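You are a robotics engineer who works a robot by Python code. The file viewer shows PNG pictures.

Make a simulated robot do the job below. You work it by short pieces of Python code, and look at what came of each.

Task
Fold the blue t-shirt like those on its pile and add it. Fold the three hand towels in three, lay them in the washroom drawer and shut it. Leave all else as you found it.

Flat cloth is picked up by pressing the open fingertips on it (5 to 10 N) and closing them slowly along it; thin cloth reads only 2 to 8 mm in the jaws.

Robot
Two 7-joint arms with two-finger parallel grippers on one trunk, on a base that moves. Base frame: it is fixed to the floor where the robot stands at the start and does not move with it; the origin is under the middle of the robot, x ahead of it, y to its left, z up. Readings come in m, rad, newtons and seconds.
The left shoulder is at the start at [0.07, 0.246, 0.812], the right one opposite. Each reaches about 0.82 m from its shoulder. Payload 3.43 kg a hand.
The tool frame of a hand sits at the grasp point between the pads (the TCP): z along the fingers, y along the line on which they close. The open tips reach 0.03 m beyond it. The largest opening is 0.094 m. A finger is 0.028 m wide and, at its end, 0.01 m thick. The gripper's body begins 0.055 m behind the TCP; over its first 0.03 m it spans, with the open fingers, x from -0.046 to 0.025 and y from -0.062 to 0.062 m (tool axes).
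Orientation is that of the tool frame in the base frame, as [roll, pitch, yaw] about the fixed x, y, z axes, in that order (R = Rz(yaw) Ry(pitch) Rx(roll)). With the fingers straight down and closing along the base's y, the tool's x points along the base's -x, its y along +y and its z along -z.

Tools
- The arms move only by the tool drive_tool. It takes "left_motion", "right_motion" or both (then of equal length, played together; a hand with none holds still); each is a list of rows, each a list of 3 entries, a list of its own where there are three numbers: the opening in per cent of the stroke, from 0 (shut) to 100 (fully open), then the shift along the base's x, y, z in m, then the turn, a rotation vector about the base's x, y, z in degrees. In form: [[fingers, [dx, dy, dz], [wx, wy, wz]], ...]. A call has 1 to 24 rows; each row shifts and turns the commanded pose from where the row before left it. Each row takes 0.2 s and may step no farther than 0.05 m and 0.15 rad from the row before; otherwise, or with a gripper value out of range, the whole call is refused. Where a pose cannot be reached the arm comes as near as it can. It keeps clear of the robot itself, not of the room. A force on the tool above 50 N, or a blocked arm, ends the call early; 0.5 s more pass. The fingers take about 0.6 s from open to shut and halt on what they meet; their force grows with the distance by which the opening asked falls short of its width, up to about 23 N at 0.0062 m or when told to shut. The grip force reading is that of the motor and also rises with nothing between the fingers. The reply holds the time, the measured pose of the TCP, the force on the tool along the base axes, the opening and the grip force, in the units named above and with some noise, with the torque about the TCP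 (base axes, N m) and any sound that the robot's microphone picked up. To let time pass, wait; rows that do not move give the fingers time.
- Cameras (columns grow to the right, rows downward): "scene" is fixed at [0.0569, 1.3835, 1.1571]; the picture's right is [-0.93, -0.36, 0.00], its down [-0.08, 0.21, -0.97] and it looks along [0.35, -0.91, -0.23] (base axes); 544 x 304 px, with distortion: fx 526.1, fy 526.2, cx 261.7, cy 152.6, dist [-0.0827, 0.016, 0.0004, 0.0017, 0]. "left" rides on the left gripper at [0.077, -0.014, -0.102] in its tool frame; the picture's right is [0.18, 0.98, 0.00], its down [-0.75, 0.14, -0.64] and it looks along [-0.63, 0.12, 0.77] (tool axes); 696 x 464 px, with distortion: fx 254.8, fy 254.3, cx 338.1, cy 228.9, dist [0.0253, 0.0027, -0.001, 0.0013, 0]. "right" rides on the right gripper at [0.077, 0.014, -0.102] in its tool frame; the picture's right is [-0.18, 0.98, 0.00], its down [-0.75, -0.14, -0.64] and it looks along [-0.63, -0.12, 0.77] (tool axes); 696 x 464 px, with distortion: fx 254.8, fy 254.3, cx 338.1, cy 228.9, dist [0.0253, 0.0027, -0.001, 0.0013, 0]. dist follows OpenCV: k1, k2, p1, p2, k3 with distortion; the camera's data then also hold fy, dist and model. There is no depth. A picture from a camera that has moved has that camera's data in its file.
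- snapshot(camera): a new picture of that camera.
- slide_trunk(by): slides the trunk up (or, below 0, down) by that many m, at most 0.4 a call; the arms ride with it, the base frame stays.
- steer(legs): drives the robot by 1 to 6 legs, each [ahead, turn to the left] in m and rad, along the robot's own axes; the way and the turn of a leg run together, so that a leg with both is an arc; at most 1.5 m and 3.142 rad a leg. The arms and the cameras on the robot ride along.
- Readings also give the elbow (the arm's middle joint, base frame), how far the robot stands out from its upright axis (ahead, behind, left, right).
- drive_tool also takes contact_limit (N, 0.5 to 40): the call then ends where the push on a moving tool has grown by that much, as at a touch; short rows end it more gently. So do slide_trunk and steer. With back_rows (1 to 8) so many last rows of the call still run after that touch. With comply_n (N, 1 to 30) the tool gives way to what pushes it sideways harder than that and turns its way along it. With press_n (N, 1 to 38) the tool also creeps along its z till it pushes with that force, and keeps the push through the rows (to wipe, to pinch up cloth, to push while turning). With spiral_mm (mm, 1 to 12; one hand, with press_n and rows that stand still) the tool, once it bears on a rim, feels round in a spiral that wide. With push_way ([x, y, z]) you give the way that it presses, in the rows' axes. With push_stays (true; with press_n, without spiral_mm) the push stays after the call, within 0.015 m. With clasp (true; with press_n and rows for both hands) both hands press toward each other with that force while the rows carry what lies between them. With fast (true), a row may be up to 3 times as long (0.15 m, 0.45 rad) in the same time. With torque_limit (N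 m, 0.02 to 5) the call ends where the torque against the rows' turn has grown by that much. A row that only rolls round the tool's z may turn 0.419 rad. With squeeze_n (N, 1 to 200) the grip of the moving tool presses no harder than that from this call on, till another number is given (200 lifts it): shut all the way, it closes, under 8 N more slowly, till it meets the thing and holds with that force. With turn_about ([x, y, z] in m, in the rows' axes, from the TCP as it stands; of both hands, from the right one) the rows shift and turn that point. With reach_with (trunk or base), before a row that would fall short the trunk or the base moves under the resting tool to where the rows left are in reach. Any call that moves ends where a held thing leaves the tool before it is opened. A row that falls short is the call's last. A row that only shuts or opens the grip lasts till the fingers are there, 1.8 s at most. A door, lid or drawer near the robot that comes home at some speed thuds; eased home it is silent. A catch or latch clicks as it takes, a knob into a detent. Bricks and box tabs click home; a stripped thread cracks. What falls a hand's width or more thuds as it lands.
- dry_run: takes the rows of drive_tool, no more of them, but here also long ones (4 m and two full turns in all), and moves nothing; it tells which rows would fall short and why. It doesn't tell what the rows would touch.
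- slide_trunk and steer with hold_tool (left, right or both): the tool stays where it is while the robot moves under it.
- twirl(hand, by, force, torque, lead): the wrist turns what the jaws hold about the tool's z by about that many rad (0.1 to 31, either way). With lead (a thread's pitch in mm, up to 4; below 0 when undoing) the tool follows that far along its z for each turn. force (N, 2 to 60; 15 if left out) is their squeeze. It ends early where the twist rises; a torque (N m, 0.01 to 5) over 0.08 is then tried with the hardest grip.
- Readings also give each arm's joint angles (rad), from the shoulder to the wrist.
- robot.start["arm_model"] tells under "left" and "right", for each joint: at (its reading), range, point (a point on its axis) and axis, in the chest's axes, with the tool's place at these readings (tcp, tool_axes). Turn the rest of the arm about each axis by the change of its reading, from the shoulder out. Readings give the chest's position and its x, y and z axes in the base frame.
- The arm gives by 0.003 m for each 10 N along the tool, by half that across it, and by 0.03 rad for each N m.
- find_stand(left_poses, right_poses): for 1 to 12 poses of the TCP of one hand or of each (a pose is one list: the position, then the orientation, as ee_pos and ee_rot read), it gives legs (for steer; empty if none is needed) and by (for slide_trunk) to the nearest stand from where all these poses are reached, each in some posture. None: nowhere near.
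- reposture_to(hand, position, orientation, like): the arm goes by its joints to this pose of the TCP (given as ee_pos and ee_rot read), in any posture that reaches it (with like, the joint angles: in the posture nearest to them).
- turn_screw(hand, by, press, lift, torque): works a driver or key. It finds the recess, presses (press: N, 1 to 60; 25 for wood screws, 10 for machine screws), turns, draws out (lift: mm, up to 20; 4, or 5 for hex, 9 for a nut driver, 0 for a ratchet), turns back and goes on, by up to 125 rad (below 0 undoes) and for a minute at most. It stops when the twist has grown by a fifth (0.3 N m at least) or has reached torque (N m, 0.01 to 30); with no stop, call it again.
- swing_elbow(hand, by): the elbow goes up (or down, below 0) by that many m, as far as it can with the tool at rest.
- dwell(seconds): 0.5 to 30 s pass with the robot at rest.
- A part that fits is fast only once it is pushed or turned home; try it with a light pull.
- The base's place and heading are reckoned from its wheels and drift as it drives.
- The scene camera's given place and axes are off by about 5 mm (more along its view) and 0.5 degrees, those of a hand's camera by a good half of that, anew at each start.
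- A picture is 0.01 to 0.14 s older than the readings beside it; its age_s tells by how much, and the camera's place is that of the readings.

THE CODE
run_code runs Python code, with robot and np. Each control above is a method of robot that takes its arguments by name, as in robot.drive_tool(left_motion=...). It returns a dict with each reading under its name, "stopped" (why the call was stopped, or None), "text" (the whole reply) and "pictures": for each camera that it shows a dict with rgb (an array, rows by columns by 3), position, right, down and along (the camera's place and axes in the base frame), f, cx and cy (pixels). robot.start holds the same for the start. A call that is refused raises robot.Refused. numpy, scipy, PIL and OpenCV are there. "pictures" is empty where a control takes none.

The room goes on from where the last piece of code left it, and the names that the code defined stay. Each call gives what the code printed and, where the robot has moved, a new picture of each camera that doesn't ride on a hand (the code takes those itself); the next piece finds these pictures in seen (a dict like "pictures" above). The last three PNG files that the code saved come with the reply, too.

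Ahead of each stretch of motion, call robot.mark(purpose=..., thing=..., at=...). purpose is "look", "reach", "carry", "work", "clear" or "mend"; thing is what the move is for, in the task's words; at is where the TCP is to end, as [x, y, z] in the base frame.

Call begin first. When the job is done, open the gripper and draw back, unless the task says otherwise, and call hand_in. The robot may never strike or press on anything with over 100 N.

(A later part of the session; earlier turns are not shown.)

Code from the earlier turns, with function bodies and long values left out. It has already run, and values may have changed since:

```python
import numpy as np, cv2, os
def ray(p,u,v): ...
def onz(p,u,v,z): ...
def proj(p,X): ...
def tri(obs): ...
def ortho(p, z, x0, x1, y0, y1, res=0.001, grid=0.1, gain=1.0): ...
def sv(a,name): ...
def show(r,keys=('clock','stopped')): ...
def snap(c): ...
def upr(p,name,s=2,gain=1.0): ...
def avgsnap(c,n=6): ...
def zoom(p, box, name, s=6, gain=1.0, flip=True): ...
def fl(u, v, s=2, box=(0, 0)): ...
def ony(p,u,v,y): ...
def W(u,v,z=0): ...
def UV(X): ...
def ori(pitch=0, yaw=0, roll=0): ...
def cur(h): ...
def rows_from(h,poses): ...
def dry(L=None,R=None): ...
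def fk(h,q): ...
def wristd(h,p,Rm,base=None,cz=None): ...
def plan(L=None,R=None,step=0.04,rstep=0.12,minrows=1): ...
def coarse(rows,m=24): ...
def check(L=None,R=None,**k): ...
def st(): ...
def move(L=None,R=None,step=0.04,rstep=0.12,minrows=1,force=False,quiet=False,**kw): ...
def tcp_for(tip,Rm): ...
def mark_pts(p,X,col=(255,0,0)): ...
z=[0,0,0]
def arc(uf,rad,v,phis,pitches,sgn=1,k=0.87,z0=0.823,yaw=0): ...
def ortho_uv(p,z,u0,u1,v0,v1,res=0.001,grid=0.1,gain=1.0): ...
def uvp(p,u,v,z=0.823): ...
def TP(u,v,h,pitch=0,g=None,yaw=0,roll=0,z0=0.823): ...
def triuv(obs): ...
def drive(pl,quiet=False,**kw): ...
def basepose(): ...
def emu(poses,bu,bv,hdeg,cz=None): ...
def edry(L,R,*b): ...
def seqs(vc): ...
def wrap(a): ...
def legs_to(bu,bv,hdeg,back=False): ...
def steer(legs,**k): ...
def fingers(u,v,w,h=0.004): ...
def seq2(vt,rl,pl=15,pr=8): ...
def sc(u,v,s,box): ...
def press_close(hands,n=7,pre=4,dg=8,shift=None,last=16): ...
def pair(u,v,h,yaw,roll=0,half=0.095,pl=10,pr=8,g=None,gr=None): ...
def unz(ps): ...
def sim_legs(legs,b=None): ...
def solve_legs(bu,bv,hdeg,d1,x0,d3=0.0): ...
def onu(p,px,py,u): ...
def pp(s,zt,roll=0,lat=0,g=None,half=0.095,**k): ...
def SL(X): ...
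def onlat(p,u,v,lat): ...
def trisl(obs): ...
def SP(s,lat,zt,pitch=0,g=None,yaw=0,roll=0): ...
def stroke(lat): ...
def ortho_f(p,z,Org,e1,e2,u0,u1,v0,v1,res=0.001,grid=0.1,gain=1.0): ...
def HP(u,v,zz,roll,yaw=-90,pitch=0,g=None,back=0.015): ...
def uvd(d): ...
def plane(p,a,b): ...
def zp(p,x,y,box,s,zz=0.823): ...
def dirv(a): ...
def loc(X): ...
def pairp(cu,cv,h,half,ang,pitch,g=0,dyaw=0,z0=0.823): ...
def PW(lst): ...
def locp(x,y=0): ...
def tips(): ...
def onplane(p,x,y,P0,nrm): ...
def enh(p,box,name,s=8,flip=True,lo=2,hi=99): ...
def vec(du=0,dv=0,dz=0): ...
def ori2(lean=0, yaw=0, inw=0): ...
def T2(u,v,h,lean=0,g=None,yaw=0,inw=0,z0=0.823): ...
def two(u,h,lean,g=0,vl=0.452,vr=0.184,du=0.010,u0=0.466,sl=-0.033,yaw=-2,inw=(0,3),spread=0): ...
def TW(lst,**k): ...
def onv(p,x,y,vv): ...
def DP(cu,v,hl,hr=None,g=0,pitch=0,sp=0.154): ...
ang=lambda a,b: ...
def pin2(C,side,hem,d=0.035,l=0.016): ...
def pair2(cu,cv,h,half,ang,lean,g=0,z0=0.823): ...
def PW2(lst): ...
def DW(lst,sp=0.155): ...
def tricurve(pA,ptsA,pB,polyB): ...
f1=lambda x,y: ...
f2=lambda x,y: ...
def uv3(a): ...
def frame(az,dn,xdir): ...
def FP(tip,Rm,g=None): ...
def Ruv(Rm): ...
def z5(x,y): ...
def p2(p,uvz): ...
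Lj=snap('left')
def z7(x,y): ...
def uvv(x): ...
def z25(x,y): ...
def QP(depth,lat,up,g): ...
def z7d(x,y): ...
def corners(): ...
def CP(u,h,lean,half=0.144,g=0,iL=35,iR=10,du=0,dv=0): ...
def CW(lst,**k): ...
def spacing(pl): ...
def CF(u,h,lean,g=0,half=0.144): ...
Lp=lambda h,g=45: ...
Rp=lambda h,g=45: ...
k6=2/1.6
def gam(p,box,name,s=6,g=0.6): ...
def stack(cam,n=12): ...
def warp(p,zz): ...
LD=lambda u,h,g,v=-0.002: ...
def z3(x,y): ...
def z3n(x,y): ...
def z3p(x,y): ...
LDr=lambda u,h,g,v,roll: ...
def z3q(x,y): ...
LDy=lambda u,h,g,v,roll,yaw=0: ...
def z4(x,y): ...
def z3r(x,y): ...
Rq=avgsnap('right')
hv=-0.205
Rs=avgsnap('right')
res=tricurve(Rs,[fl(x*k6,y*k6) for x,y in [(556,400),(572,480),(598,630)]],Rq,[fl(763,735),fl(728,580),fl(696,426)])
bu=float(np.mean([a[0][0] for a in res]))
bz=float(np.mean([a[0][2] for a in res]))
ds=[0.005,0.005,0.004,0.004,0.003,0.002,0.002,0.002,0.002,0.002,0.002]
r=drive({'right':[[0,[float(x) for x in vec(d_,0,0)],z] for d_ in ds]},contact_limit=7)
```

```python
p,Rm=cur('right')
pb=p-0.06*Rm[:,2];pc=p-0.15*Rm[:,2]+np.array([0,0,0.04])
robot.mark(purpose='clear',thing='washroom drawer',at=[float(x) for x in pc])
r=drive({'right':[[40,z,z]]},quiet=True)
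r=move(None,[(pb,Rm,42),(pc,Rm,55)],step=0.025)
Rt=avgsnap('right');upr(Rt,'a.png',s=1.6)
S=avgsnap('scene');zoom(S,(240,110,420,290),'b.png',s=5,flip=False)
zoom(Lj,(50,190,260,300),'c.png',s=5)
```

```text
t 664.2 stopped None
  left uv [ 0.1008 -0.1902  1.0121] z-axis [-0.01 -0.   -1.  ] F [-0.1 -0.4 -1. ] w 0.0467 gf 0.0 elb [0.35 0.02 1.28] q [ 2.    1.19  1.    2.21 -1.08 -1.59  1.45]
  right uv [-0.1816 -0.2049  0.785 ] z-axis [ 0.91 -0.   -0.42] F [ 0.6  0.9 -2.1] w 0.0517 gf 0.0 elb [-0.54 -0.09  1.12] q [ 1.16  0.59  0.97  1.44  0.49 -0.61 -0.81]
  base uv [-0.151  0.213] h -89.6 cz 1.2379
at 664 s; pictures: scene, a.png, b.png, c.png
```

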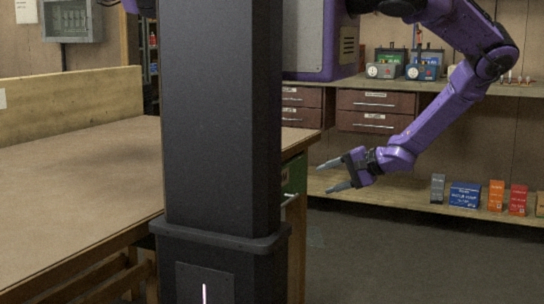

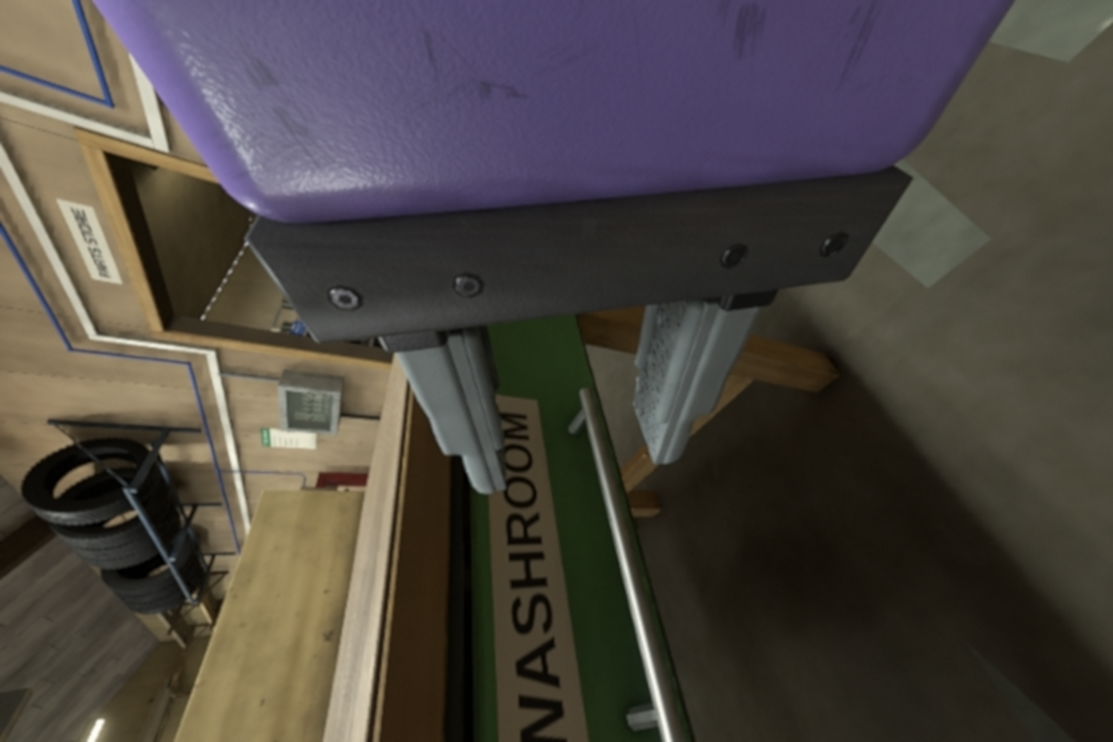

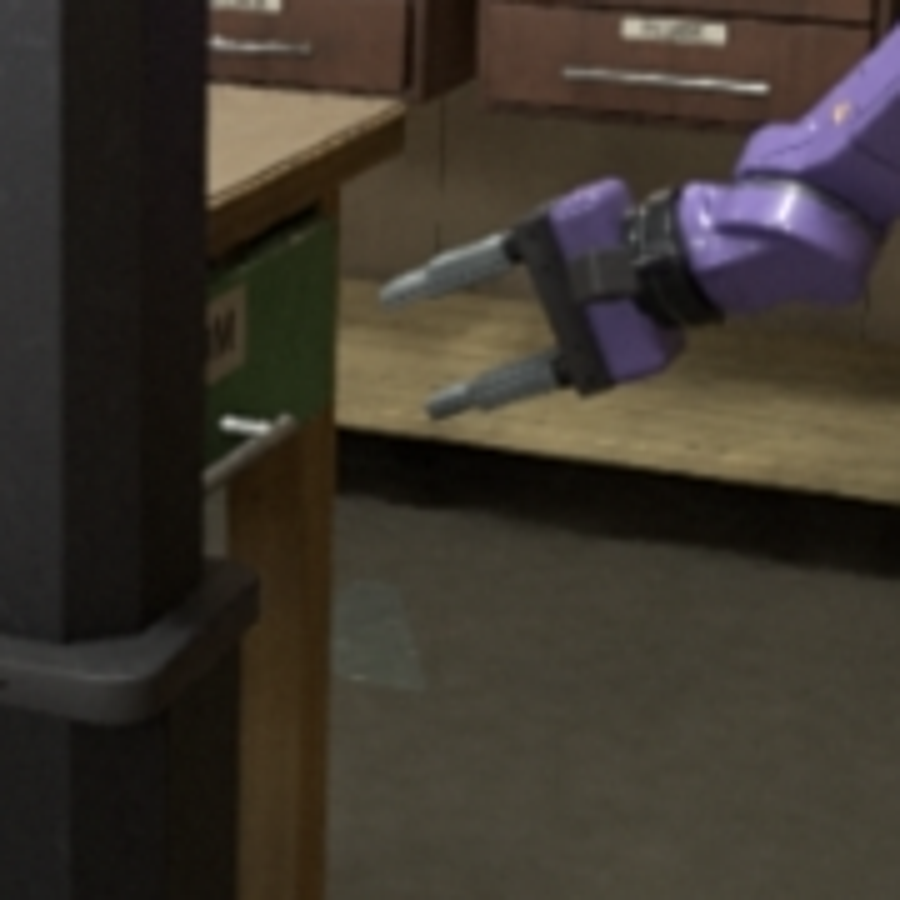

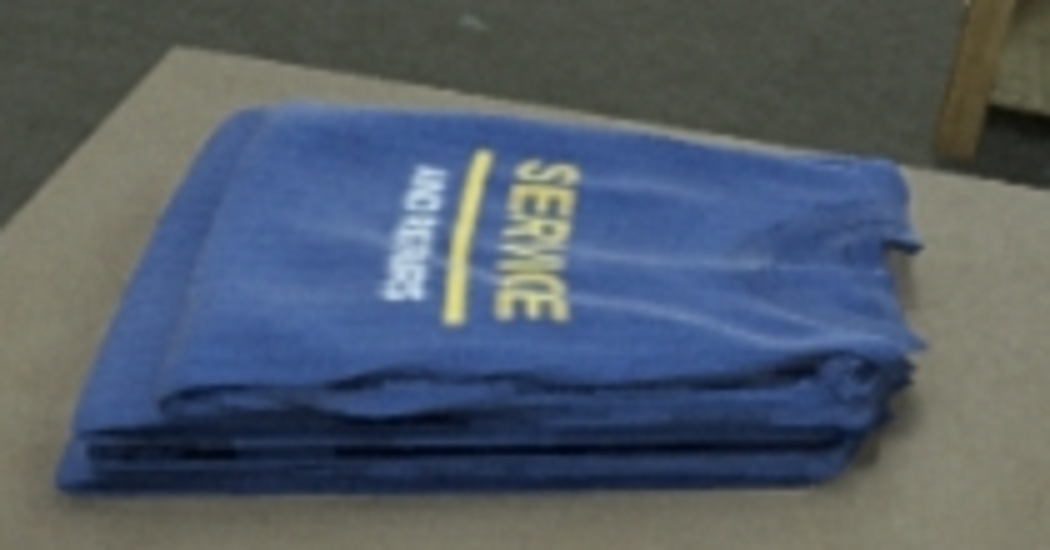

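```python
print([uvp(Rt,x*k6,y*k6,0.6743) for x,y in [(587,395),(625,550),(668,720)]])
```

```text
[array([-0.036, -0.334]), array([-0.033, -0.205]), array([-0.032, -0.119])]
at 664 s; pictures: none, as the robot has not moved
```

Request:
hand_in()

```text
Handed in.
```

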